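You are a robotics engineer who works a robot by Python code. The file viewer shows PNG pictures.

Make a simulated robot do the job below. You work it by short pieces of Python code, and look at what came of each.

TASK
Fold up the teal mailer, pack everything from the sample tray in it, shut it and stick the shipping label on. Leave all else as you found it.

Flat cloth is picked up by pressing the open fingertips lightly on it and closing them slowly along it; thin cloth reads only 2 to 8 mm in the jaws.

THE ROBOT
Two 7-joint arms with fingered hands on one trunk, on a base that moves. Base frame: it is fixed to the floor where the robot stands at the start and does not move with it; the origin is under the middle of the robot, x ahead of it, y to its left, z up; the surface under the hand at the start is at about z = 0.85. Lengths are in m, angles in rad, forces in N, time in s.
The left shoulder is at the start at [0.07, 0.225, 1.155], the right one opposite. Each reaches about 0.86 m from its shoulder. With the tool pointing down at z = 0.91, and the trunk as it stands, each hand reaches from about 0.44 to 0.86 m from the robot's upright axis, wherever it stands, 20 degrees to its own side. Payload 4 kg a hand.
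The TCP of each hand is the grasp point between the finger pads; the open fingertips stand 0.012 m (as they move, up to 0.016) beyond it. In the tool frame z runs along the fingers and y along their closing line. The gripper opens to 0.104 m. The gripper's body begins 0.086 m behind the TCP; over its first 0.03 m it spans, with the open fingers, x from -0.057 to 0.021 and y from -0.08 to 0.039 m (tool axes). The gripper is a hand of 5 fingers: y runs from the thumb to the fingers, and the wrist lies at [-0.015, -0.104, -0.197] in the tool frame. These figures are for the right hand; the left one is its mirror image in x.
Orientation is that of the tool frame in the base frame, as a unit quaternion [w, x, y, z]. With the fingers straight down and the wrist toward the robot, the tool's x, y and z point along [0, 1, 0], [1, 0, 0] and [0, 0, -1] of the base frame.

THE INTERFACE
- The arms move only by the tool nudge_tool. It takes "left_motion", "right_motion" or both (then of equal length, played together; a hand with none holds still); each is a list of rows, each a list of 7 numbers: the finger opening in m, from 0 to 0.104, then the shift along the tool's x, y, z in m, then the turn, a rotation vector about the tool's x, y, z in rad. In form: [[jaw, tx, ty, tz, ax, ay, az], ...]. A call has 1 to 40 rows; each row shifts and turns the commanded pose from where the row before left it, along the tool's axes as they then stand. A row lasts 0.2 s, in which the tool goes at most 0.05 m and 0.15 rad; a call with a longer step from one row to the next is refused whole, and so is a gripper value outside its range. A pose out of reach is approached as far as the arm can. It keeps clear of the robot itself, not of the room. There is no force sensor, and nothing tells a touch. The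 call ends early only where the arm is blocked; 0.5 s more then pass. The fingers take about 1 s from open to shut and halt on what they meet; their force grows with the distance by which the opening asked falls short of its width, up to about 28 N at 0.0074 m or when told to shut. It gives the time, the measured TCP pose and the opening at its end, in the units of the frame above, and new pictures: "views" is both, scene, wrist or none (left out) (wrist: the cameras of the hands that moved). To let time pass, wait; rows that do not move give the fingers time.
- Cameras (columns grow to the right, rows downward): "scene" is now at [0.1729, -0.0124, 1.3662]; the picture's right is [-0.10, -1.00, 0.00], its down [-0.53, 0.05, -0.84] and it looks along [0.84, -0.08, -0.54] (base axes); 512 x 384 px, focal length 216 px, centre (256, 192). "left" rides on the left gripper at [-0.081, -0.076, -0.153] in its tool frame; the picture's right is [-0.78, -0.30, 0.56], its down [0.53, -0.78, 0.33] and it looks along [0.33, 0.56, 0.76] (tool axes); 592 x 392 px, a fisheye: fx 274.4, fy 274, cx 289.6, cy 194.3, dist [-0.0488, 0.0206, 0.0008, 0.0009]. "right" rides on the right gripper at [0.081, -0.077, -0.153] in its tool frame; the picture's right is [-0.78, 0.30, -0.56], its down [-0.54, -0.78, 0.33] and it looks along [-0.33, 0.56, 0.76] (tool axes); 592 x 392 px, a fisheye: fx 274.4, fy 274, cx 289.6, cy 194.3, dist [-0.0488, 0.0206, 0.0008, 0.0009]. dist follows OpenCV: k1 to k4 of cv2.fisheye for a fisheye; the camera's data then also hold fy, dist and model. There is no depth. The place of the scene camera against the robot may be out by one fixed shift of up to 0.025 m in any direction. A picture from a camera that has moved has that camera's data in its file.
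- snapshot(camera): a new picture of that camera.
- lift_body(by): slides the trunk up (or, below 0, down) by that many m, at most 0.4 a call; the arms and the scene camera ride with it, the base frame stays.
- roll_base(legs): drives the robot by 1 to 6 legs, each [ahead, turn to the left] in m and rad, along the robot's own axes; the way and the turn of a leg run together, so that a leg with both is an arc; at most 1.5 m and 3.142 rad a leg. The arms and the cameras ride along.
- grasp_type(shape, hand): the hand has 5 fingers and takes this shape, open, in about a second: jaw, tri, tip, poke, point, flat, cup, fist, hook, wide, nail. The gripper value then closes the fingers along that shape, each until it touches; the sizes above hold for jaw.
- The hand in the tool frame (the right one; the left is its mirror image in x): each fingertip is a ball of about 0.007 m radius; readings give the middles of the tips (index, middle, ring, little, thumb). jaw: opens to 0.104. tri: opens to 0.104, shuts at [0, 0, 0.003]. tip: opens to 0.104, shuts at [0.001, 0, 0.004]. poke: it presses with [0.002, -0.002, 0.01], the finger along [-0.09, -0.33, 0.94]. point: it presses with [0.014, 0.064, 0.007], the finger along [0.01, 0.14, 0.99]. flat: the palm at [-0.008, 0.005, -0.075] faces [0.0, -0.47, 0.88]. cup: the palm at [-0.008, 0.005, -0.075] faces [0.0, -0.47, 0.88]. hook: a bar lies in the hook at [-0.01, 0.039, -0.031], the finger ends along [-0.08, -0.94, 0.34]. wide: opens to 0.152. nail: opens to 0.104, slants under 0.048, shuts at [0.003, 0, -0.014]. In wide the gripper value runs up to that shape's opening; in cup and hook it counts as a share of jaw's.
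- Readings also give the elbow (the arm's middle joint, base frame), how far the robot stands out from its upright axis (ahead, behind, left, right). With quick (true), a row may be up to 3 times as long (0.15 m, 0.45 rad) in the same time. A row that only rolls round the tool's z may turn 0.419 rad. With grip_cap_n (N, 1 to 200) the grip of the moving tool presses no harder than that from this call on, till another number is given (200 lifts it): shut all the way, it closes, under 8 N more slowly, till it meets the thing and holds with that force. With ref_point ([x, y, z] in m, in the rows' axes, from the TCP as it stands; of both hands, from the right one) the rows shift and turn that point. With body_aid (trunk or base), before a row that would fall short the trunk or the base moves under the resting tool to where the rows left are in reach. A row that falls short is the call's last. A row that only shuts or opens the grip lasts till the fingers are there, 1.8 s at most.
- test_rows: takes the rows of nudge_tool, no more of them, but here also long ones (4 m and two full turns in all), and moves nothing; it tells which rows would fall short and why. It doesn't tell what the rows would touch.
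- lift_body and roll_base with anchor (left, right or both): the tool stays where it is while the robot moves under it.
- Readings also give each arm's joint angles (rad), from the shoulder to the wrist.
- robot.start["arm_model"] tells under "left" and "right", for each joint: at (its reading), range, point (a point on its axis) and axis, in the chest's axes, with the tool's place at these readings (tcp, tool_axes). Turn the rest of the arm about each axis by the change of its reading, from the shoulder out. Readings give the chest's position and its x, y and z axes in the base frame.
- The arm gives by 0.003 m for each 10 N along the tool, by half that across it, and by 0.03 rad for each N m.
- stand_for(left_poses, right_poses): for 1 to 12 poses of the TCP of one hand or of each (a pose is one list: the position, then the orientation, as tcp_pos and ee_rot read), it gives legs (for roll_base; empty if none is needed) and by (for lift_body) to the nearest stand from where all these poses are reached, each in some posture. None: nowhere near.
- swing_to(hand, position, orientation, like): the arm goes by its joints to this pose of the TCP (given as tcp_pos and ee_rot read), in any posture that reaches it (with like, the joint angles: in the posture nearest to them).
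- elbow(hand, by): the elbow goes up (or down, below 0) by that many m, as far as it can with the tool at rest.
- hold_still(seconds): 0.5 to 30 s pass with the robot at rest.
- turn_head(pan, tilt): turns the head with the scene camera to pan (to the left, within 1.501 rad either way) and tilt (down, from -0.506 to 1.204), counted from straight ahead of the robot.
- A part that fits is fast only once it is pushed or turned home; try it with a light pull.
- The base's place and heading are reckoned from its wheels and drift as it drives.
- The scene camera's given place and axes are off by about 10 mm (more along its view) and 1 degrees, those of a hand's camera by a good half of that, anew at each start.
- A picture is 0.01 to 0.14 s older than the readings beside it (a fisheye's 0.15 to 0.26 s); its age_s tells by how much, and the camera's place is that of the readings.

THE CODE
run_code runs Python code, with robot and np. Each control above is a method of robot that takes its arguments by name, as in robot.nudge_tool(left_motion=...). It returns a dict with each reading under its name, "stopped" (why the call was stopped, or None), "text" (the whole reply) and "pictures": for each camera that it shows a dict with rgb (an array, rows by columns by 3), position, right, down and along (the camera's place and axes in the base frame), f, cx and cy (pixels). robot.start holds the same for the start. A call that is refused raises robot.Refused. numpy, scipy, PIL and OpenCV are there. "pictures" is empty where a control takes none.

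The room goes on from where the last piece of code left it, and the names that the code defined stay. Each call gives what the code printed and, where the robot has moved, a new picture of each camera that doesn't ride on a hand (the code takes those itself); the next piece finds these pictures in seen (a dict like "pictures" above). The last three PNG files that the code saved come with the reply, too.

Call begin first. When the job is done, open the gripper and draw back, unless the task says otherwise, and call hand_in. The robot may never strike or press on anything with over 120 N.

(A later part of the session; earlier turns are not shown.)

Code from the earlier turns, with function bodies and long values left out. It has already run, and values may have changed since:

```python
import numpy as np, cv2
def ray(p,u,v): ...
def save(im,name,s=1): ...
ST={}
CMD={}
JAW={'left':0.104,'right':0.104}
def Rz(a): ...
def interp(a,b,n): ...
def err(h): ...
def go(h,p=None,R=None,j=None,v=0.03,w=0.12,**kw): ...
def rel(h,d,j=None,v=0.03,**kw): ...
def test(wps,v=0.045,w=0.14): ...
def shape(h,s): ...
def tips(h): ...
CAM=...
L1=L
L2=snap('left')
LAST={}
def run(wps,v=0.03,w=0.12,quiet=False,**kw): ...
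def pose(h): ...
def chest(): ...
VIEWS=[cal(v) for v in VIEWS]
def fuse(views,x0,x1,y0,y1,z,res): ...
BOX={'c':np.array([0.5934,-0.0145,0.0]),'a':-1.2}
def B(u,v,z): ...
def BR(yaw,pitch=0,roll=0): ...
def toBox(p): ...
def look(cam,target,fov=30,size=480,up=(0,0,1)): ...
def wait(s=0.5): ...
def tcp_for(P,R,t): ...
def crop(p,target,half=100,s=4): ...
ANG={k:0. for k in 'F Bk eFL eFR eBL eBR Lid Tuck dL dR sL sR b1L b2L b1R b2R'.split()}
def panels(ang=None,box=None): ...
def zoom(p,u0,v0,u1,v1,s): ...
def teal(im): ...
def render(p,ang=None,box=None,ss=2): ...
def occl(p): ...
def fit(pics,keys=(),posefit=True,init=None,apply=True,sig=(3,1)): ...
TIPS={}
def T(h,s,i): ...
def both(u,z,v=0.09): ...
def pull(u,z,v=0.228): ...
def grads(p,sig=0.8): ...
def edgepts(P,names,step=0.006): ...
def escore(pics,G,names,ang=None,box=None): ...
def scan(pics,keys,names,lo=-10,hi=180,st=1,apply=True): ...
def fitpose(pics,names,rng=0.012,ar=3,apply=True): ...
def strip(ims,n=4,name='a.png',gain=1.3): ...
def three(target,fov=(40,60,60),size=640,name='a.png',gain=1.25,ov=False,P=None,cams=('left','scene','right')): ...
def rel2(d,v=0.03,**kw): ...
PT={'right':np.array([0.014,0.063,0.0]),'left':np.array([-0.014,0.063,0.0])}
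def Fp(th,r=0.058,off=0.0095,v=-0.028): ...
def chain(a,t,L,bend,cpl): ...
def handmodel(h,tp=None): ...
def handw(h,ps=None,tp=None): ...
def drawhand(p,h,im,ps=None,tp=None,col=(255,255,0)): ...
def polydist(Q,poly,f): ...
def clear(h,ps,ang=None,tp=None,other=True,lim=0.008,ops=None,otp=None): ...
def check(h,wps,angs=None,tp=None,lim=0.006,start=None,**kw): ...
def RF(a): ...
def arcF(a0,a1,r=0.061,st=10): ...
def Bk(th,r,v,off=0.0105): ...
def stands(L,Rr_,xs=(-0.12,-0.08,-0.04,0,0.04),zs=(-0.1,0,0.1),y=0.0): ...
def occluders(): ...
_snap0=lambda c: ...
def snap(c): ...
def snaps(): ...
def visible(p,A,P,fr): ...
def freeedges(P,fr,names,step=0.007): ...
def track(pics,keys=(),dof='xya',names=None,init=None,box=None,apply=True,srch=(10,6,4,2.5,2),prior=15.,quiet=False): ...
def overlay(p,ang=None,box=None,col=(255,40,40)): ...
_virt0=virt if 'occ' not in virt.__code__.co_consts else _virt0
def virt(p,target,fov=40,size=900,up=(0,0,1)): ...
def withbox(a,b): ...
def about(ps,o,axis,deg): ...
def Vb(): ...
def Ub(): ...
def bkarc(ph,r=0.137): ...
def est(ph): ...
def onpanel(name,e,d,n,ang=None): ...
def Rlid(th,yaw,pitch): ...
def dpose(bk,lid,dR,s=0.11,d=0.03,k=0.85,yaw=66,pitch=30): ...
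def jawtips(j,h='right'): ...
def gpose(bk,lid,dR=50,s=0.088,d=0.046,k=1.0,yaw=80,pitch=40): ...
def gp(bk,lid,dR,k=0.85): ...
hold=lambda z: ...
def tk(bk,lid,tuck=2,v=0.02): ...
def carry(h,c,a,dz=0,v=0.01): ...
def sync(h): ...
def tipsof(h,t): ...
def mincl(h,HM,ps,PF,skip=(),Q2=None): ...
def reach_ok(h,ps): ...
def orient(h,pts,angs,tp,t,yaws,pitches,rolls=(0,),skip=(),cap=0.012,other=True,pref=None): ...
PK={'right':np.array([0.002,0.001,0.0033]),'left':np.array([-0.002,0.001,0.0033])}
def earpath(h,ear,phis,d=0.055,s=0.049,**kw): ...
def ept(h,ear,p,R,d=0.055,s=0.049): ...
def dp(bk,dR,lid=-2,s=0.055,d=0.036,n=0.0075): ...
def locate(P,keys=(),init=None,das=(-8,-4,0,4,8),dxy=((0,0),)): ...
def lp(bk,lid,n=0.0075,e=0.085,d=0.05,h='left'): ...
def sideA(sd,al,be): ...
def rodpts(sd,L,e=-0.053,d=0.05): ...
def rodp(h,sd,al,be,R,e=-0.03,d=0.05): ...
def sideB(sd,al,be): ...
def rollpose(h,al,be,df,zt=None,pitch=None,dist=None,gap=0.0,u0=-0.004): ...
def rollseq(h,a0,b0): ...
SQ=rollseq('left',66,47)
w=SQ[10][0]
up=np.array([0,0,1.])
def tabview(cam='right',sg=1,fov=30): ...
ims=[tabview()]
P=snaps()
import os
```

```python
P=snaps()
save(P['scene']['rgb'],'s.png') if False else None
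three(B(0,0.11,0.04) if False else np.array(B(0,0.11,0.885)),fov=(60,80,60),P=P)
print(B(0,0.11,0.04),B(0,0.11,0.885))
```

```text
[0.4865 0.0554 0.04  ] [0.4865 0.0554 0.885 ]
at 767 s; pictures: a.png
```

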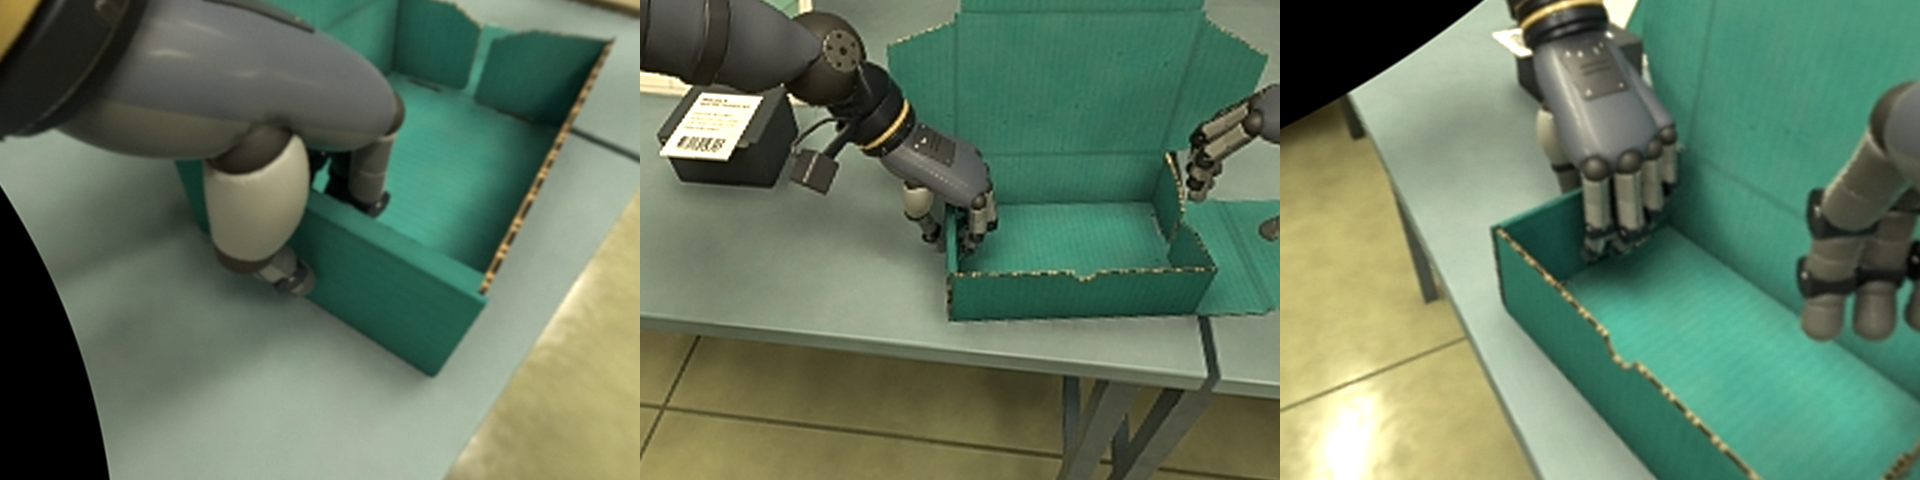

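```python
def hm(h,s):
    return tipsof(h,TIPS[s]) if not callable(TIPS.get(s)) else None
print(TIPS.keys(), PT, PK)
def viewpose(h,target,tp,dists=(0.09,0.11,0.13,0.16,0.19),az=range(-180,181,15),el=(15,25,35,45,60),maxoff=42,N=4000,minc=0.012,seed=0,near=None,k=5,wd=1.0):
    rng=np.random.default_rng(seed); HM=handmodel(h,tp); PF=panels(); o='left' if h=='right' else 'right'; Q2=handw(o,CMD[o])[:2]
    co,ca=CAM[h]; out=[]; Qo,ro,_=handw(o,CMD[o])
    for _ in range(N):
        d=rng.choice(dists); a=np.radians(rng.choice(list(az))+BOX['a']); e=np.radians(rng.choice(el))
        c=target+d*np.array([np.cos(e)*np.cos(a),np.cos(e)*np.sin(a),np.sin(e)])
        sg=1 if h=='right' else -1
        ypr=(sg*rng.uniform(-20,110),rng.uniform(-10,90),rng.uniform(-40,40)); R=BR(*ypr)
        dv=(target-c)/d; off=np.degrees(np.arccos(dv@(R@ca)/np.linalg.norm(ca)))
        if off>maxoff: continue
        ps=(c-R@co,R)
        if not reach_ok(h,ps): continue
        m,who=mincl(h,HM,ps,PF,(),Q2)
        if m<minc: continue
        Q=np.r_[Qo,ps[0]+HM[0]@R.T]; r=np.r_[ro,HM[1]]; kk=np.linalg.norm(Q-c,axis=1)>r+0.012
        p=dict(position=c,occ=(Q[kk],r[kk]),along=dv,right=np.cross(dv,[0,0,1.])/np.linalg.norm(np.cross(dv,[0,0,1.])),f=100,cx=100,cy=100,rgb=np.zeros((200,200,3)))
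        p['down']=np.cross(dv,p['right'])
        if not visible(p,np.array([target]),*PF)[0]: continue
        out.append((d*wd+off*0.0007,d,np.degrees(a)-BOX['a'],np.degrees(e),off,np.round(ypr),m,who,ps))
    out.sort(key=lambda x:x[0])
    for x in out[:k]: print(np.round(x[1:5],2),x[5],round(x[6],3),x[7],x[8][0])
    return [x[8] for x in out[:k]]
tgt=np.array(B(-0.042,0.113,0.856))
VP=viewpose('right',tgt,TIPS['fist'] if 'fist' in TIPS else None,az=range(-135,-44,5),el=(25,35,45,55),N=12000)
```

```text
dict_keys(['wide', 'flat', 'point', 'poke', 'hook', 'cup', 'fist', 'tip', 'tri', 'jaw']) {'right': array([0.014, 0.063, 0.   ]), 'left': array([-0.014,  0.063,  0.   ])} {'right': array([0.002 , 0.001 , 0.0033]), 'left': array([-0.002 ,  0.001 ,  0.0033])}
at 767 s; pictures: none, as the robot has not moved
```

```python
def viewpose(h,target,tp,dists=(0.09,0.11,0.13,0.16,0.19),az=(-135,-45),el=(20,60),maxoff=42,N=4000,minc=0.010,seed=0,k=5,wd=1.0,vis=True,yaw=(-20,120),pit=(-10,90),rol=(-45,45)):
    rng=np.random.default_rng(seed); HM=handmodel(h,tp); PF=panels(); o='left' if h=='right' else 'right'; Q2=handw(o,CMD[o])[:2]
    co,ca=CAM[h]; out=[]; Qo,ro,_=handw(o,CMD[o]); cnt={}
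    def rej(s): cnt[s]=cnt.get(s,0)+1
    for _ in range(N):
        d=rng.choice(dists); a=np.radians(rng.uniform(*az)+BOX['a']); e=np.radians(rng.uniform(*el))
        c=target+d*np.array([np.cos(e)*np.cos(a),np.cos(e)*np.sin(a),np.sin(e)])
        sg=1 if h=='right' else -1
        ypr=(sg*rng.uniform(*yaw),rng.uniform(*pit),rng.uniform(*rol)); R=BR(*ypr)
        dv=(target-c)/d; off=np.degrees(np.arccos(dv@(R@ca)/np.linalg.norm(ca)))
        if off>maxoff: rej('off'); continue
        ps=(c-R@co,R)
        if not reach_ok(h,ps): rej('reach'); continue
        m,who=mincl(h,HM,ps,PF,(),Q2)
        if m<minc: rej(who.split(':')[0]); continue
        Q=np.r_[Qo,ps[0]+HM[0]@R.T]; r=np.r_[ro,HM[1]]; kk=np.linalg.norm(Q-c,axis=1)>r+0.02
        p=dict(position=c,occ=(Q[kk],r[kk]),along=dv,right=np.cross(dv,[0,0,1.])/np.linalg.norm(np.cross(dv,[0,0,1.])),f=100,cx=100,cy=100,rgb=np.zeros((200,200,3)))
        p['down']=np.cross(dv,p['right'])
        if vis and not visible(p,np.array([target]),*PF)[0]: rej('vis'); continue
        out.append((d*wd+off*0.0007,d,np.degrees(a)-BOX['a'],np.degrees(e),off,np.round(ypr),m,who,ps))
    out.sort(key=lambda x:x[0]); print(cnt)
    for x in out[:k]: print(np.round(x[1:5],2),x[5],round(x[6],3),x[7],x[8][0])
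    return [x[8] for x in out[:k]]
VP=viewpose('right',tgt,TIPS['fist'],N=12000,dists=(0.1,0.13,0.16,0.19,0.22))
print(TIPS['fist'])
```

```text
{'off': 9231, 'reach': 380, 'base': 148, 'Lid': 136, 'OTHER': 1572, 'dR': 12, 'Bk': 76, 'legs': 22, 'F': 217, 'eFR': 68, 'table': 93, 'eBR': 35, 'vis': 2, 'Tuck': 1, 'sL': 1}
[   0.22 -110.66   39.04   27.13] [69.  1. -7.] 0.013 base:th3 [ 0.5225 -0.0569  0.8542]
[   0.22 -110.66   47.13   32.16] [34.  6. 13.] 0.017 base:mid1 [ 0.5126 -0.0645  0.8584]
[   0.22 -110.02   38.56   33.25] [58.  6. -4.] 0.01 Lid:palm [ 0.5326 -0.0697  0.8557]
[   0.22 -119.19   54.13   34.32] [44. 10. -4.] 0.014 OTHER:th3 [ 0.5331 -0.0441  0.9021]
[   0.22 -119.03   59.58   38.89] [ 4.  1. 12.] 0.021 F:th1 [ 0.4944 -0.0817  0.8807]
[[ 0.0056 -0.0047 -0.0574]
 [-0.0098 -0.0065 -0.0569]
 [-0.0252 -0.0103 -0.0621]
 [-0.0366 -0.0095 -0.0664]
 [ 0.0205  0.0176 -0.0206]]
at 767 s; pictures: none, as the robot has not moved
```

```python
P=snaps(); track(P,['sL','F','Bk','Lid'],dof='xya')
for u in (-0.05,-0.06):
    pt=np.array(B(u,0.1195,0.9345))
    W=orient('right',[pt],[None],TIPS['point'],PT['right'],range(0,121,15),range(-10,81,10),(-20,0,20),skip=[('bL','idx3'),('sL','idx3'),('iL','idx3'),('eFL','idx3'),('F','idx3')],pref=(60,20,0))
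Qo,ro,nmo=handw('left'); 
for n in dict.fromkeys(nmo): 
    q=np.array([toBox(x) for x in Qo[nmo==n]]); print(n,np.round(q.min(0),3),np.round(q.max(0),3))
```

```text
track c [ 0.5032 -0.0533  0.    ] a 8.7 d {'x': -0.1, 'y': 0.0, 'a': -0.1} {'sL': 88.5, 'F': 94.1, 'Bk': 87.3, 'Lid': -2.1} n 995 med 0.46
[((0, 60, -20), -1, 'OTHER:idx3')]
[((15, 50, -20), 8, 'OTHER:idx3')]
idx1 [-0.015  0.088  0.91 ] [-0.013  0.105  0.947]
idx2 [-0.015  0.088  0.887] [-0.013  0.098  0.91 ]
idx3 [-0.013  0.098  0.878] [-0.01   0.114  0.887]
palm [-0.013  0.102  0.949] [0.039 0.164 1.004]
mid1 [0.002 0.079 0.905] [0.004 0.099 0.945]
mid2 [0.002 0.079 0.882] [0.005 0.095 0.905]
mid3 [0.005 0.095 0.879] [0.008 0.114 0.882]
ring1 [0.019 0.082 0.91 ] [0.021 0.1   0.948]
ring2 [0.019 0.082 0.888] [0.022 0.095 0.91 ]
ring3 [0.022 0.095 0.882] [0.025 0.113 0.888]
lit1 [0.035 0.09  0.925] [0.038 0.106 0.954]
lit2 [0.035 0.09  0.906] [0.036 0.095 0.925]
lit3 [0.036 0.095 0.895] [0.038 0.109 0.906]
th1 [-0.003  0.153  0.931] [-0.002  0.155  0.976]
th2 [-0.003  0.148  0.901] [-0.003  0.155  0.931]
th3 [-0.003  0.133  0.881] [-0.003  0.148  0.901]
wrist [0.021 0.18  1.019] [0.028 0.223 1.08 ]
cam [-0.076  0.191  1.036] [0.023 0.224 1.052]
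at 767 s; pictures: none, as the robot has not moved
```

```python
wait(0.5)
print(np.array(ST['left_fingertips'])); print(ST['left_opening'])
print(np.array([toBox(t) for t in tips('left')]))
print(toBox(pose('left')[0]))
P=snaps()
ims=[virt(P['right'],np.array(B(-0.03,0.113,0.87)),25,800)['rgb'],virt(P['scene'],np.array(B(-0.03,0.113,0.89)),20,800)['rgb']]
strip(ims,2)
```

```text
[[-0.0062  0.0124  0.003 ]
 [ 0.0114  0.0101  0.0027]
 [ 0.0272  0.0081 -0.0005]
 [ 0.0423  0.01   -0.0131]
 [-0.0024 -0.0066  0.0009]]
0.0102
[[-0.0098  0.1146  0.8781]
 [ 0.0079  0.1142  0.8785]
 [ 0.0238  0.1137  0.8818]
 [ 0.0384  0.1093  0.8945]
 [-0.0031  0.1328  0.8805]]
[-0.0018  0.1259  0.8813]
at 767 s; pictures: scene, a.png
```

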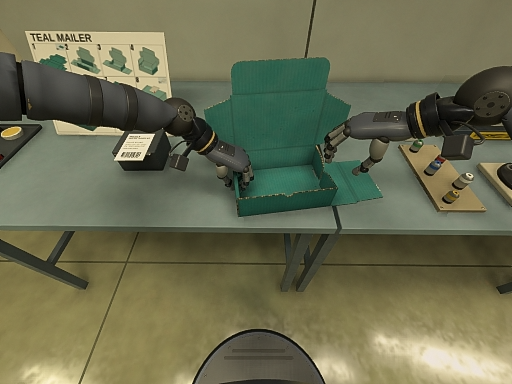

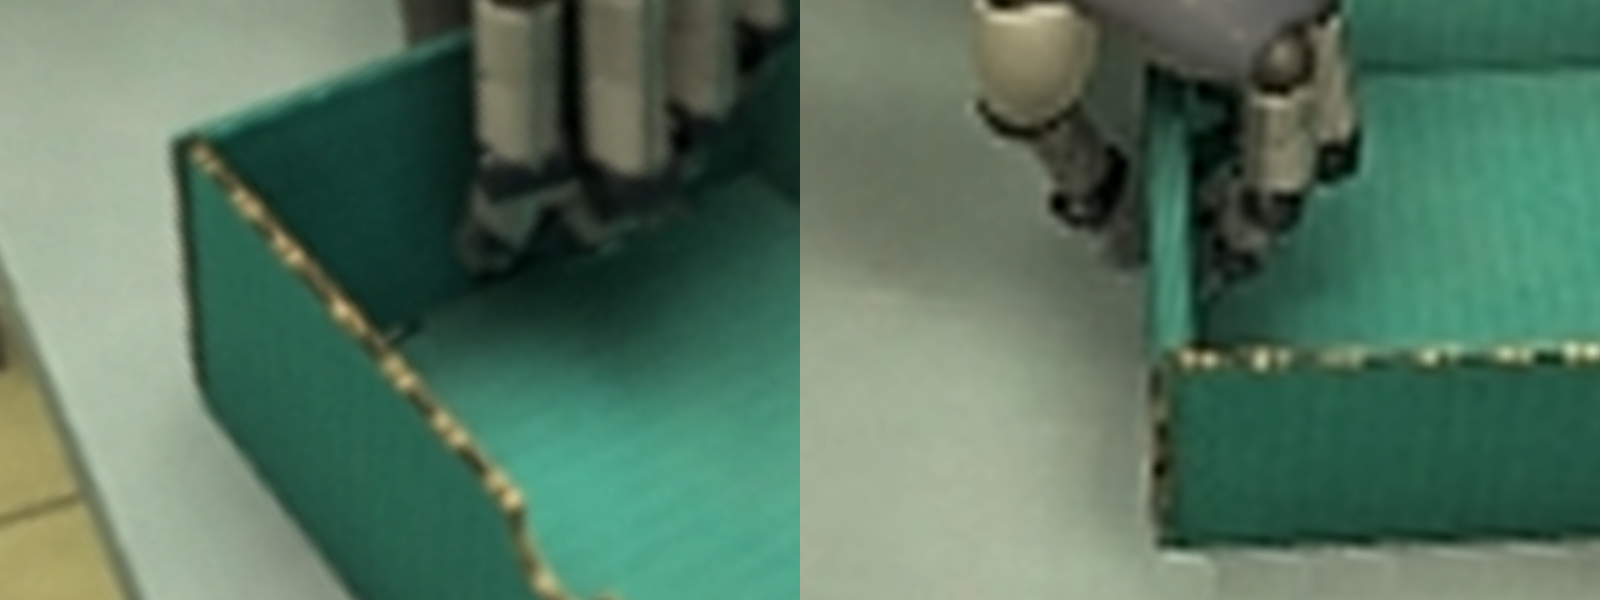

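```python
shape('right','point')
R=BR(15,50,-20)
pt=np.array(B(-0.06,0.1195,0.9345))
pp=tcp_for(pt,R,PT['right'])
w=[(pp+np.array([-0.03,-0.05,0.05]),R),(pp+[0,0,0.015],R)]
check('right',w,tp=TIPS['point'])
print(test({'right':w}))
```

```text
right hand would fall short: row 1, 2 (row 1: joint 4 at its end (1 is at the shoulder); short by 0.105 m and 0.646 rad; another posture of the arm reaches the last pose; with body_aid the robot looks for a place from which the rows are in reach)
right fingertips at the last pose, as now bent (base frame): [[0.464, -0.175, 0.951], [0.379, -0.203, 0.932], [0.372, -0.217, 0.938], [0.369, -0.23, 0.942], [0.425, -0.172, 0.942]]
at 769 s; pictures: scene
```

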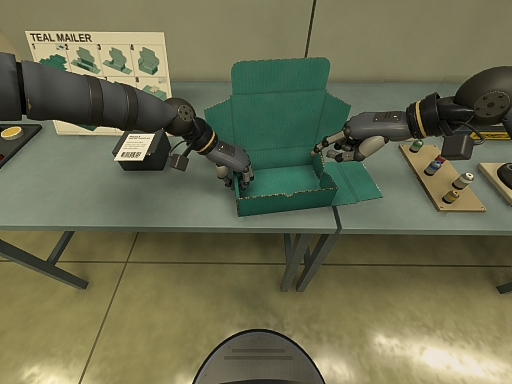

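```python
def wdist(h,ps):
    cp,cR=chest(); s=cp+cR@np.array([0.07,0.225 if h=='left' else -0.225,0]); w=ps[0]+ps[1]@np.array([0.015 if h=='left' else -0.015,-0.104,-0.197]); return round(float(np.linalg.norm(w-s)),3),np.round(w-s,3)
print(wdist('right',CMD['right']),wdist('left',CMD['left']))
HM=handmodel('right',TIPS['point']); PF=panels(); Q2=handw('left',CMD['left'])[:2]
sk=[('bL','idx3'),('sL','idx3'),('iL','idx3'),('eFL','idx3'),('F','idx3')]
pt=np.array(B(-0.062,0.1195,0.9345))
res=[]
for y in range(0,91,10):
  for p in range(20,81,10):
    for r in (-40,-20,0,20):
        R=BR(y,p,r); ps=(tcp_for(pt,R,PT['right']),R); m,who=mincl('right',HM,ps,PF,sk,Q2)
        if m>0.004: res.append((wdist('right',ps)[0],y,p,r,round(m,3),who))
for x in sorted(res)[::-1][:25]: print(x)
print(ST['right_joint angles'])
```

```text
(0.368, array([ 0.36 , -0.075,  0.023])) (0.474, array([ 0.464, -0.058, -0.075]))
(0.496, 0, 70, -40, np.float64(0.004), 'bL:idx2')
(0.466, 0, 60, -40, np.float64(0.007), 'bL:idx2')
(0.441, 0, 70, -20, np.float64(0.005), 'bL:idx2')
(0.44, 0, 50, -40, np.float64(0.009), 'bL:idx2')
(0.432, 10, 60, -40, np.float64(0.006), 'bL:idx2')
(0.419, 0, 40, -40, np.float64(0.009), 'OTHER:idx3')
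(0.416, 10, 70, -20, np.float64(0.005), 'bL:idx2')
(0.406, 0, 60, -20, np.float64(0.007), 'bL:idx2')
(0.405, 0, 30, -40, np.float64(0.009), 'OTHER:idx3')
(0.403, 20, 60, -40, np.float64(0.006), 'bL:idx2')
(0.403, 10, 50, -40, np.float64(0.008), 'bL:idx2')
(0.403, 0, 70, 0, np.float64(0.005), 'bL:idx2')
(0.399, 0, 20, -40, np.float64(0.008), 'OTHER:idx3')
(0.398, 20, 70, -20, np.float64(0.004), 'bL:idx2')
(0.397, 90, 20, -20, np.float64(0.006), 'F:th2')
(0.394, 0, 70, 20, np.float64(0.005), 'bL:idx2')
(0.39, 10, 70, 0, np.float64(0.005), 'bL:idx2')
(0.388, 30, 70, -20, np.float64(0.004), 'bL:idx2')
(0.386, 20, 70, 0, np.float64(0.004), 'F:mid1')
(0.381, 10, 40, -40, np.float64(0.009), 'OTHER:idx3')
(0.379, 30, 60, -40, np.float64(0.006), 'bL:idx2')
(0.379, 10, 60, -20, np.float64(0.007), 'bL:idx2')
(0.377, 0, 50, -20, np.float64(0.01), 'bL:idx2')
(0.371, 20, 50, -40, np.float64(0.008), 'bL:idx2')
(0.366, 10, 30, -40, np.float64(0.009), 'OTHER:idx3')
[1.276, 1.152, -1.14, 2.054, 1.691, -0.96, -0.208]
at 769 s; pictures: none, as the robot has not moved
```

```python
for ypr in [(0,50,-40),(0,40,-40),(90,20,-20),(80,30,-20),(70,30,-20)]:
    R=BR(*ypr); pp=tcp_for(pt,R,PT['right'])
    mid=interp(CMD['right'],(pp+[0,0,0.05],R),2)[0]
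    w=[(mid[0]+[0.0,0,0.02],mid[1]),(pp+[0,0,0.04],R),(pp+[0,0,0.012],R)]
    print(ypr,[wdist('right',x)[0] for x in w],'cam',np.round(toBox(pp+R@CAM['right'][0]),3))
    check('right',w,tp=TIPS['point'])
    print(test({'right':w}).split('\n')[0])
```

```text
(0, 50, -40) [0.231, 0.419, 0.433] cam [-0.209  0.269  0.875]
right hand would fall short: row 1, 2 (row 1: joint 4 at its end (1 is at the shoulder); short by 0.028 m and 0.192 rad; another posture of the arm reaches the last pose; with body_aid the robot looks for a place from which the rows are in reach)
(0, 40, -40) [0.237, 0.402, 0.413] cam [-0.217  0.269  0.901]
every row is in reach
(90, 20, -20) [0.367, 0.39, 0.394] cam [-0.177 -0.053  1.   ]
every row is in reach
(80, 30, -20) [0.346, 0.357, 0.366] cam [-0.207 -0.039  0.969]
every row is in reach
(70, 30, -20) [0.327, 0.319, 0.329] cam [-0.232 -0.012  0.969]
every row is in reach
at 769 s; pictures: scene
```

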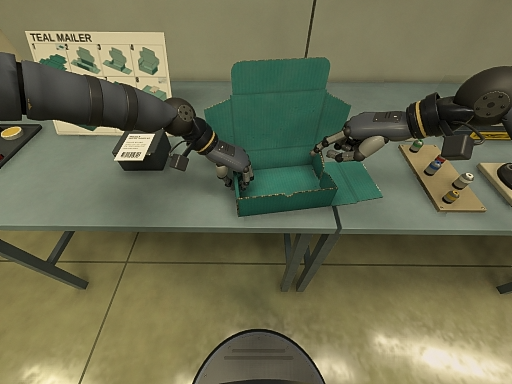

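```python
res=[]
for y in range(70,121,10):
  for p in range(0,51,10):
    for r in (-30,-20,-10,0,10,20):
        R=BR(y,p,r); ps=(tcp_for(pt,R,PT['right']),R); m,who=mincl('right',HM,ps,PF,sk,Q2)
        if m>0.002: res.append((tuple(np.round(toBox(ps[0]+R@CAM['right'][0]),3).tolist()),wdist('right',ps)[0],y,p,r,round(float(m),3),who))
for x in sorted(res)[::-1][:14]: print(x)
```

```text
((-0.146, -0.071, 1.0), 0.436, 100, 20, -20, 0.003, 'OTHER:mid2')
((-0.148, -0.057, 1.029), 0.425, 100, 10, -20, 0.002, 'OTHER:ring1')
((-0.155, -0.021, 1.074), 0.424, 90, 0, -10, 0.003, 'OTHER:ring1')
((-0.155, -0.043, 1.047), 0.424, 90, 10, -10, 0.005, 'OTHER:idx2')
((-0.155, -0.06, 1.017), 0.43, 90, 20, -10, 0.004, 'OTHER:idx2')
((-0.168, -0.057, 1.008), 0.393, 100, 10, -30, 0.007, 'OTHER:idx3')
((-0.17, -0.042, 1.034), 0.386, 100, 0, -30, 0.005, 'OTHER:ring2')
((-0.177, -0.002, 1.074), 0.395, 80, 0, -10, 0.005, 'OTHER:idx2')
((-0.177, -0.021, 1.055), 0.39, 90, 0, -20, 0.006, 'OTHER:idx3')
((-0.177, -0.039, 1.029), 0.39, 90, 10, -20, 0.006, 'OTHER:idx3')
((-0.177, -0.053, 1.0), 0.397, 90, 20, -20, 0.006, 'F:th2')
((-0.181, -0.012, 1.061), 0.389, 70, 10, 0, 0.002, 'OTHER:idx2')
((-0.181, -0.024, 1.047), 0.39, 80, 10, -10, 0.005, 'OTHER:idx2')
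((-0.184, -0.041, 1.017), 0.392, 80, 20, -10, 0.005, 'OTHER:idx2')
at 769 s; pictures: none, as the robot has not moved
```

```python
R=BR(90,10,-12); pp=tcp_for(pt,R,PT['right'])
w=[(pp-Vb()*0.08+[0,0,0.04],R),(pp-Vb()*0.02+[0,0,0.02],R),(pp+[0,0,0.008],R)]
check('right',w,tp=TIPS['point']); print(test({'right':w}).split('\n')[0])
run({'right':w[:1]},v=0.03); run({'right':w[1:]},v=0.012)
print(toBox(tips('right')[0]))
P=three(np.array(B(-0.045,0.115,0.9)),fov=(25,45,45))
```

```text
every row is in reach
right at [ 0.4583 -0.0829  0.9672] err mm [-0.7  0.6  0.8] deg [-0.3 -0.2  0.1] open 0.0
right at [ 0.4464 -0.0036  0.9348] err mm [-0.4  0.7  0.4] deg [-0.3 -0.2 -0.2] open 0.0
[-0.0619  0.1196  0.9423]
at 773 s; pictures: scene, a.png
```

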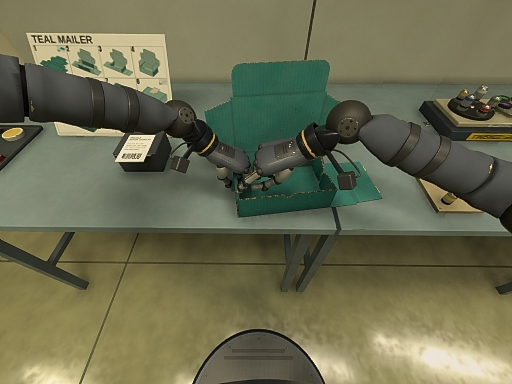

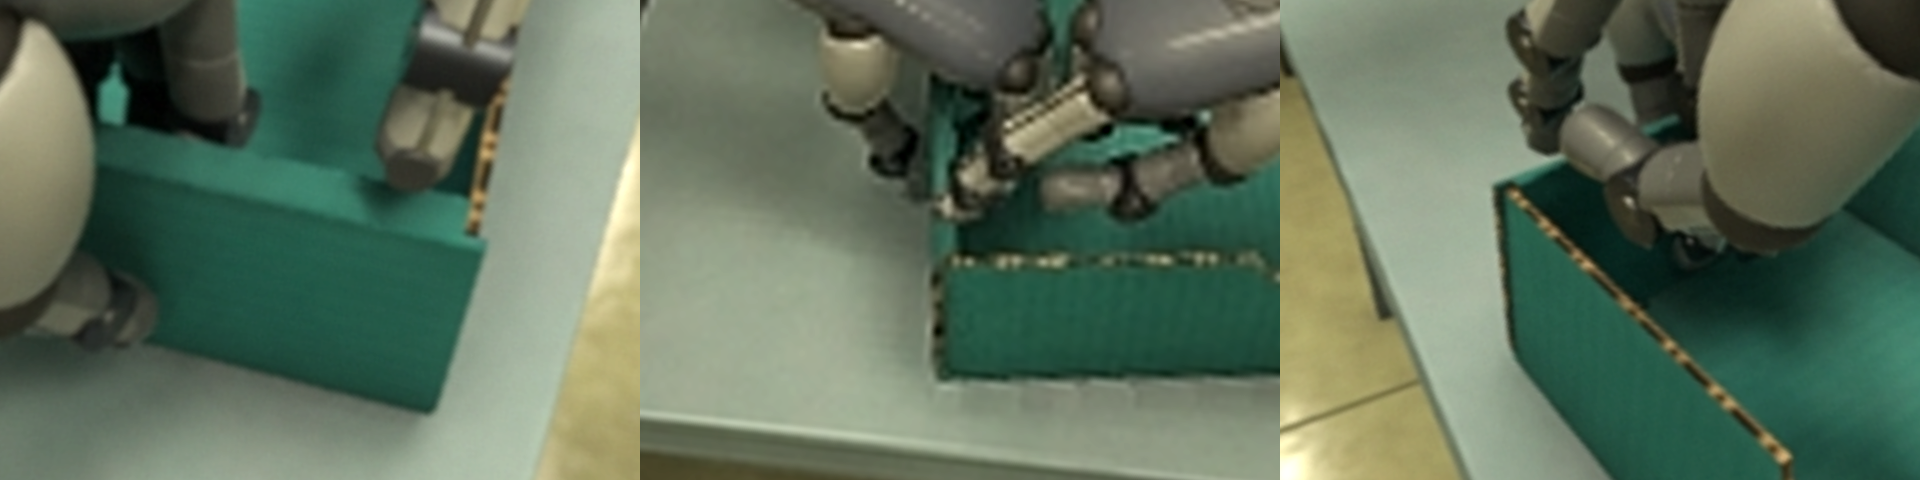

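```python
def st(h='right',i=0): 
    e=err(h); print('cmd z %.4f'%CMD[h][0][2],'tip',np.round(toBox(tips(h)[i]),4),'err',np.round(e[0]*1e3,1),np.round(e[1],1),'| L open',ST['left_opening'],'Ltips v',np.round([toBox(t)[1] for t in tips('left')],4))
for k in range(7):
    rel('right',[0,0,-0.002],v=0.004,quiet=True); st()
P=three(np.array(B(-0.045,0.115,0.9)),fov=(25,45,45))
```

```text
cmd z 0.9324 tip [-0.0619  0.1184  0.9417] err [-0.1 -0.3  1.7] [-0.2 -0.1  0. ] | L open 0.0108 Ltips v [0.1146 0.1142 0.1137 0.1094 0.133 ]
cmd z 0.9304 tip [-0.0635  0.1199  0.9382] err [-1.9  0.9  0.2] [-0.2 -0.1  0. ] | L open 0.0108 Ltips v [0.1146 0.1142 0.1137 0.1094 0.133 ]
cmd z 0.9284 tip [-0.0618  0.1198  0.9366] err [-0.2  1.1  0.6] [-0.2 -0.1  0. ] | L open 0.0108 Ltips v [0.1146 0.1142 0.1137 0.1094 0.133 ]
cmd z 0.9264 tip [-0.0613  0.1198  0.9351] err [0.2 1.1 1. ] [-0.2 -0.1 -0.1] | L open 0.0108 Ltips v [0.1135 0.1131 0.1126 0.1083 0.1319]
cmd z 0.9244 tip [-0.0621  0.1185  0.9337] err [-0.5 -0.4  1.6] [-0.2 -0.1 -0.2] | L open 0.0108 Ltips v [0.1142 0.1131 0.1125 0.1081 0.1318]
cmd z 0.9224 tip [-0.0614  0.1198  0.931 ] err [-0.4  1.1  0.2] [-0.2  0.  -0.2] | L open 0.0103 Ltips v [0.116  0.1143 0.1114 0.1088 0.132 ]
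cmd z 0.9204 tip [-0.0625  0.1222  0.9286] err [-0.9  2.9 -0. ] [-0.2 -0.   0. ] | L open 0.0102 Ltips v [0.1172 0.1135 0.1115 0.109  0.1344]
at 778 s; pictures: scene, a.png
```

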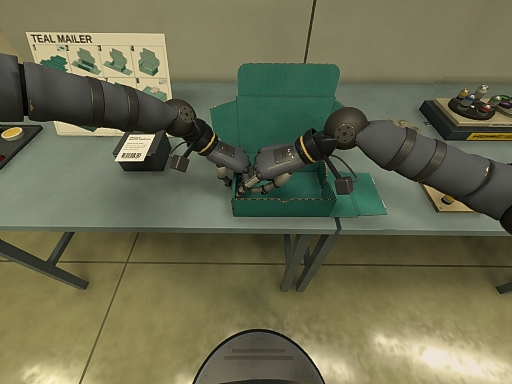

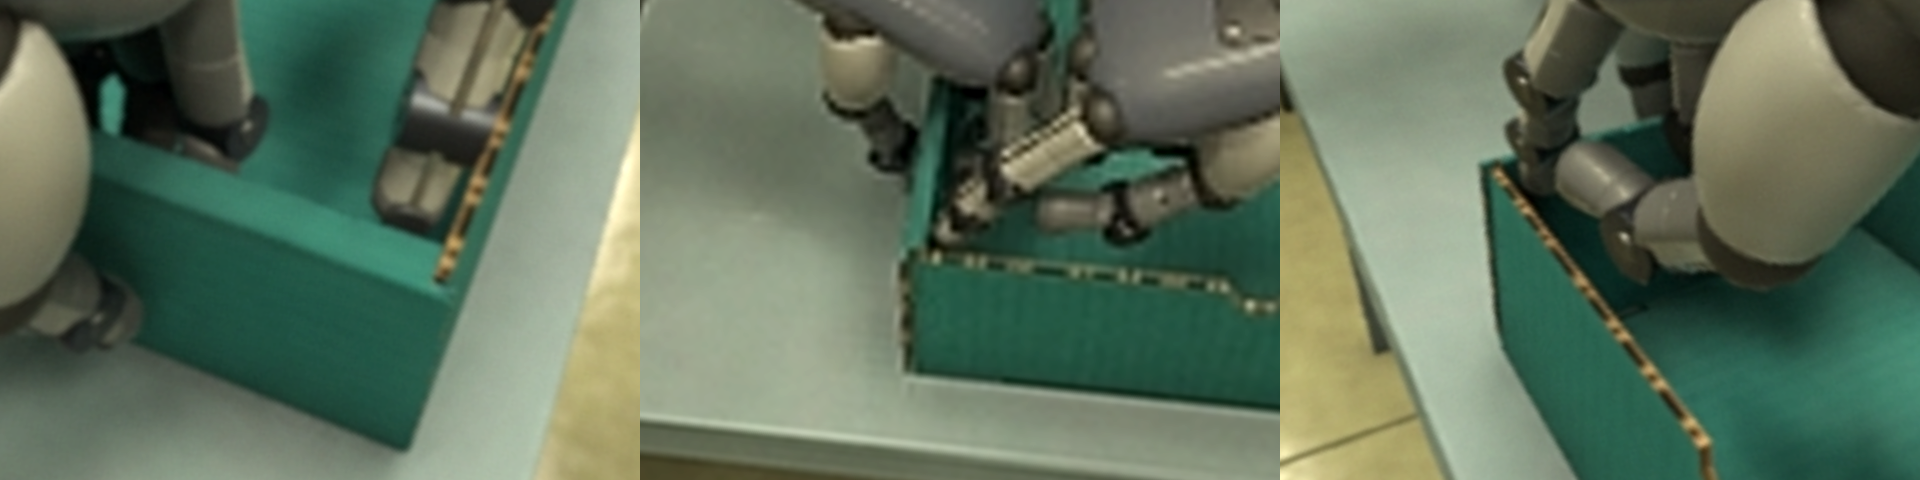

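```python
rel('right',[0,-0.002,0.022],v=0.008)
P=snaps()
locate(P,['sL','F','Bk','Lid'],das=(-14,-10,-6,-3,0))
three(np.array(B(-0.045,0.115,0.9)),fov=(45,55,55),P=P,ov=True)
print(np.round([toBox(t) for t in tips('left')],4))
```

```text
right at [ 0.447  -0.0054  0.9434] err mm [0.1 1.  1. ] deg [-0.  -0.1 -0.2] open 0.0961
track c [ 0.4903 -0.053   0.    ] a 1.1 d {'x': -0.7, 'y': 0.2, 'a': 0.1} {'sL': 88.7, 'F': 94.8, 'Bk': 86.7, 'Lid': -1.3} n 522 med 0.43
[[-0.0117  0.1146  0.8774]
 [ 0.0058  0.1143  0.8786]
 [ 0.0217  0.1131  0.8806]
 [ 0.0373  0.1126  0.8936]
 [-0.0032  0.1317  0.8802]]
at 779 s; pictures: scene, a.png
```

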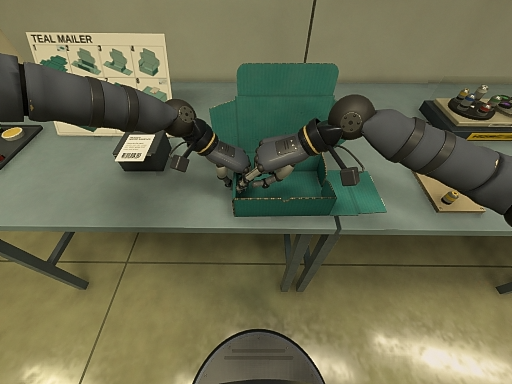

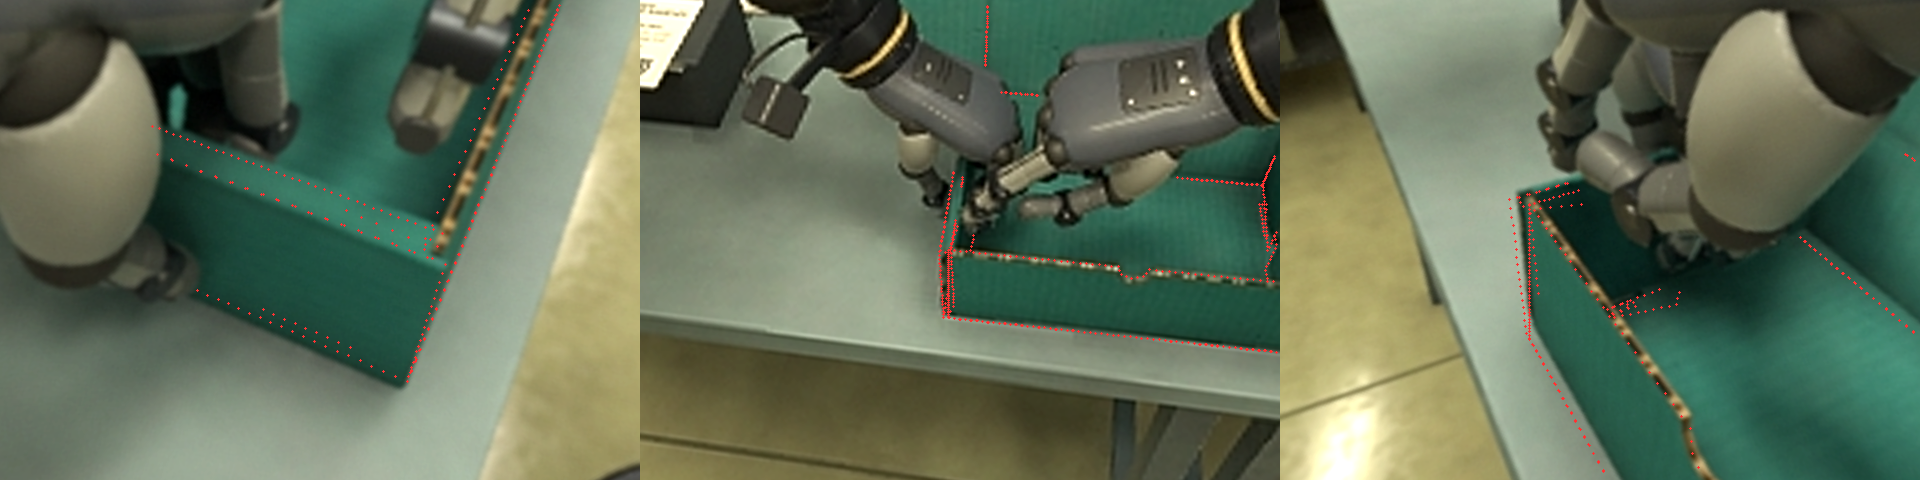

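```python
R=BR(90,10,-12); pt=np.array(B(-0.058,0.1225,0.9345)); pp=tcp_for(pt,R,PT['right'])
w=[(pp+[0,0,0.007],R)]; check('right',w,tp=TIPS['point'])
run({'right':w},v=0.008); st()
for k in range(4):
    rel('right',[0,0,-0.002],v=0.004,quiet=True); st()
P=three(np.array(B(-0.045,0.115,0.9)),fov=(25,45,45))
```

```text
wp 0 {'bL:idx3': 6}
right at [0.4455 0.0067 0.9328] err mm [ 0.6  0.6 -0.6] deg [-0.2  0.1  0. ] open 0.0961
cmd z 0.9334 tip [-0.056   0.123   0.9406] err [ 0.6  0.6 -0.6] [-0.2  0.1  0. ] | L open 0.0102 Ltips v [0.1146 0.1143 0.1134 0.1134 0.1317]
cmd z 0.9314 tip [-0.0562  0.1243  0.9398] err [0.5 1.9 0.7] [-0.2  0.1  0.2] | L open 0.0096 Ltips v [0.1146 0.1143 0.1134 0.1124 0.1321]
cmd z 0.9294 tip [-0.0576  0.1238  0.9374] err [-0.8  1.4  0.3] [-0.2  0.1  0.2] | L open 0.0092 Ltips v [0.1137 0.1134 0.1138 0.1137 0.1333]
cmd z 0.9274 tip [-0.0577  0.1236  0.9366] err [-0.9  1.2  1.5] [-0.2  0.1  0.2] | L open 0.0084 Ltips v [0.113  0.1155 0.1176 0.1136 0.1311]
cmd z 0.9254 tip [-0.058   0.1242  0.9338] err [-1.3  1.7  0.6] [-0.2  0.2  0.2] | L open 0.0053 Ltips v [0.1138 0.1178 0.121  0.1168 0.1309]
at 782 s; pictures: scene, a.png
```

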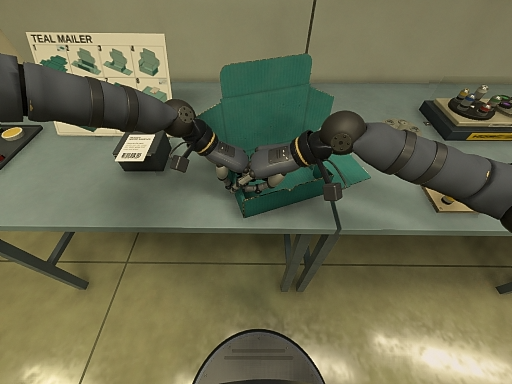

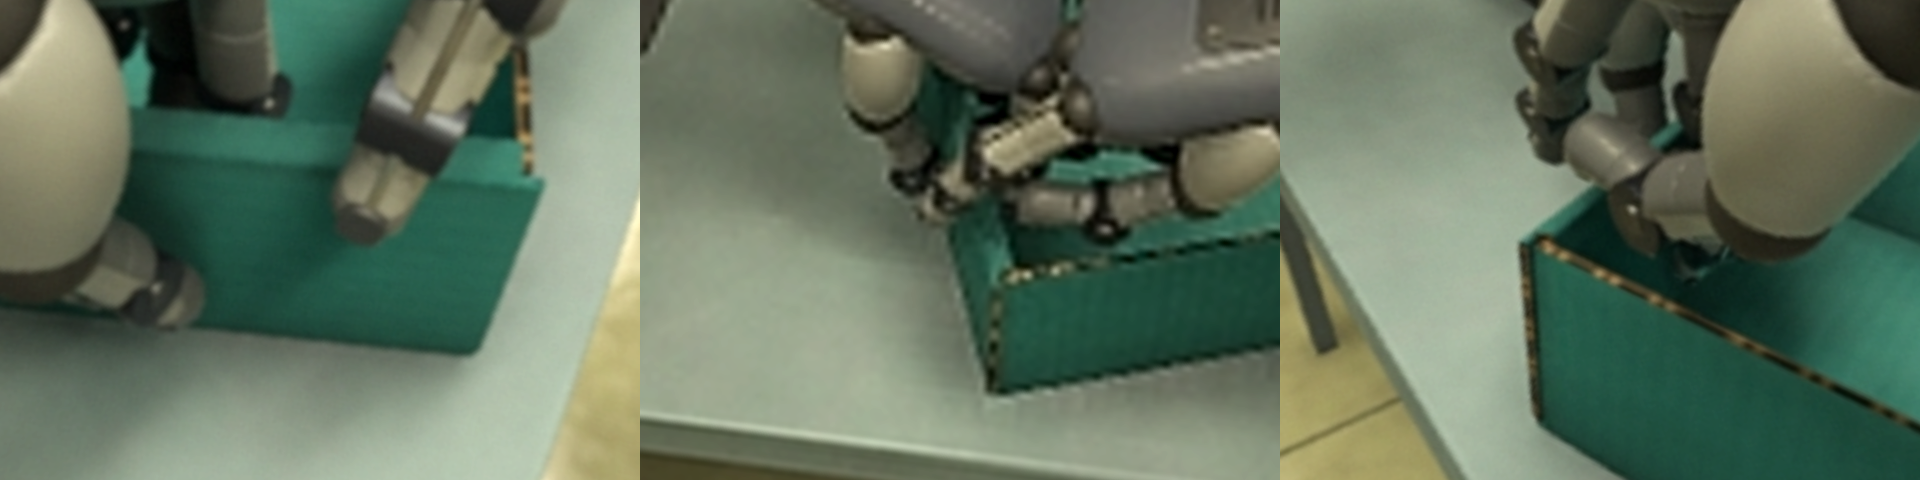

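```python
rel('right',[0,0,0.04],v=0.01)
rel('right',[-0.02,-0.12,0.04],v=0.03)
P=snaps()
c0=BOX['c'].copy(); piv=np.array(B(-0.003,0.123,0))
best=None
for da in (12,16,20,24,28):
    bx={'c':piv+Rz(da)@(c0-piv),'a':BOX['a']+da}
    a,b=track(P,['sL','F','Bk','Lid'],box=bx,apply=False); 
    if best is None or LAST['inl']>best[0]: best=(LAST['inl'],a,b)
BOX.update(best[2]); ANG.update(best[1]); print(BOX)
three(np.array(B(0,0.05,0.9)),fov=(55,80,70),P=P,ov=True)
```

```text
right at [0.4438 0.0066 0.9663] err mm [-1.1  0.5  0.9] deg [-0.2  0.1  0.2] open 0.0961
right at [ 0.4228 -0.1142  1.0069] err mm [-2.  -0.3  1.5] deg [-0.1 -0.1  0.2] open 0.0961
track c [ 0.5189 -0.0486  0.    ] a 17.9 d {'x': 3.1, 'y': 0.6, 'a': 15.9} {'sL': 86.5, 'F': 95.1, 'Bk': 87.0, 'Lid': -1.7} n 824 med 0.54
track c [ 0.5187 -0.0483  0.    ] a 17.8 d {'x': -5.3, 'y': -1.5, 'a': 2.4} {'sL': 86.8, 'F': 95.0, 'Bk': 86.6, 'Lid': -1.1} n 824 med 0.60
track c [ 0.5178 -0.0485  0.    ] a 18.0 d {'x': -14.2, 'y': -4.8, 'a': -10.3} {'sL': 95.4, 'F': 95.9, 'Bk': 86.1, 'Lid': -0.6} n 779 med 0.51
track c [ 0.5182 -0.0485  0.    ] a 17.9 d {'x': -21.7, 'y': -8.4, 'a': -24.1} {'sL': 95.6, 'F': 95.7, 'Bk': 82.4, 'Lid': 4.8} n 763 med 0.51
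track c [ 0.5307 -0.0389  0.    ] a 26.4 d {'x': -16.7, 'y': -2.9, 'a': -9.1} {'sL': 91.9, 'F': 93.6, 'Bk': 73.2, 'Lid': 19.2} n 347 med 0.72
{'c': array([ 0.5189, -0.0486,  0.    ]), 'a': np.float64(17.87143981337389)}
at 785 s; pictures: scene, a.png
```

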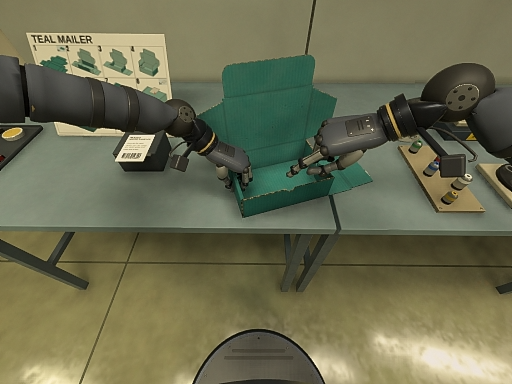

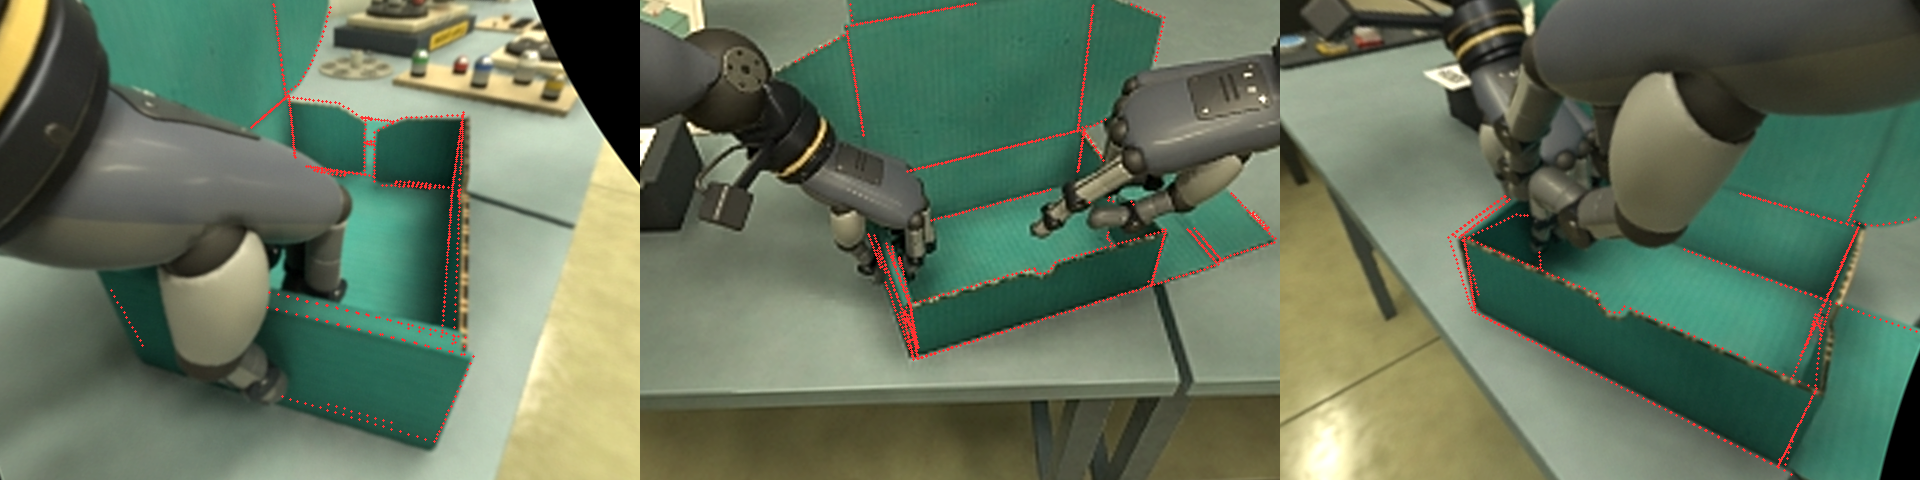

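```python
def ispic(x): return isinstance(x,dict) and 'rgb' in x and 'position' in x
L=[]
for k,v in list(globals().items()):
    if ispic(v): L.append((k,v))
    elif isinstance(v,dict) and len(v)<50:
        for kk,vv in v.items():
            if ispic(vv): L.append((k+'/'+str(kk),vv))
    elif isinstance(v,(list,tuple)) and len(v)<50:
        for i,vv in enumerate(v):
            if ispic(vv): L.append((k+'/%d'%i,vv))
print([(k,v['rgb'].shape[:2]) for k,v in L])
ims=[]
for k,v in L[:48]:
    im=cv2.resize(v['rgb'],(240,170)).copy(); cv2.putText(im,k,(3,14),0,0.5,(255,0,0),1); ims.append(im)
strip(ims,8,gain=1.1)
```

```text
[('seen/scene', (384, 512)), ('S0', (384, 512)), ('L0', (392, 592)), ('R0', (392, 592)), ('L1', (392, 592)), ('L2', (392, 592)), ('L3', (392, 592)), ('S', (384, 512)), ('VIEWS/0', (384, 512)), ('VIEWS/1', (392, 592)), ('VIEWS/2', (392, 592)), ('VIEWS/3', (392, 592)), ('VIEWS/4', (392, 592)), ('VIEWS/5', (392, 592)), ('VIEWS/6', (392, 592)), ('VIEWS/7', (392, 592)), ('VIEWS/8', (392, 592)), ('VIEWS/9', (392, 592)), ('VIEWS/10', (392, 592)), ('P/scene', (384, 512)), ('P/left', (392, 592)), ('P/right', (392, 592)), ('v2', (675, 900))]
at 785 s; pictures: a.png
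```

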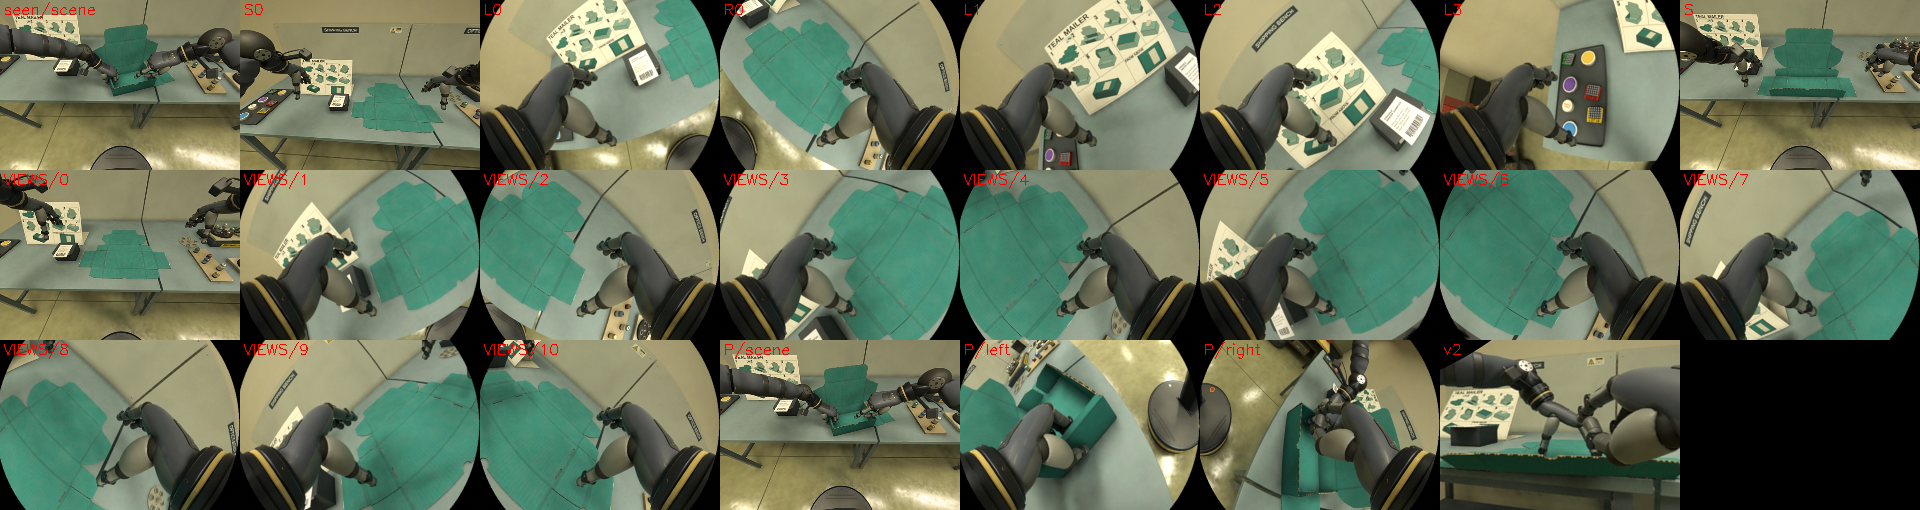

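```python
save(cv2.convertScaleAbs(np.hstack([cv2.resize(VIEWS[4]['rgb'][230:392,60:320],None,fx=3.6,fy=3.6,interpolation=cv2.INTER_CUBIC),cv2.resize(VIEWS[6]['rgb'][230:392,100:360],None,fx=3.6,fy=3.6,interpolation=cv2.INTER_CUBIC)]),alpha=1.3),'a.png')
def vv(p,u,v,fov,size=1400,up=(0,0,1)):
    return _virt0(p,np.array(p['position'])+ray(p,u,v),fov,size,up)['rgb']
save(vv(L1,380,130,62),'b.png')
save(vv(L2,320,260,62),'c.png')
```

```text
at 785 s; pictures: a.png, b.png, c.png
```

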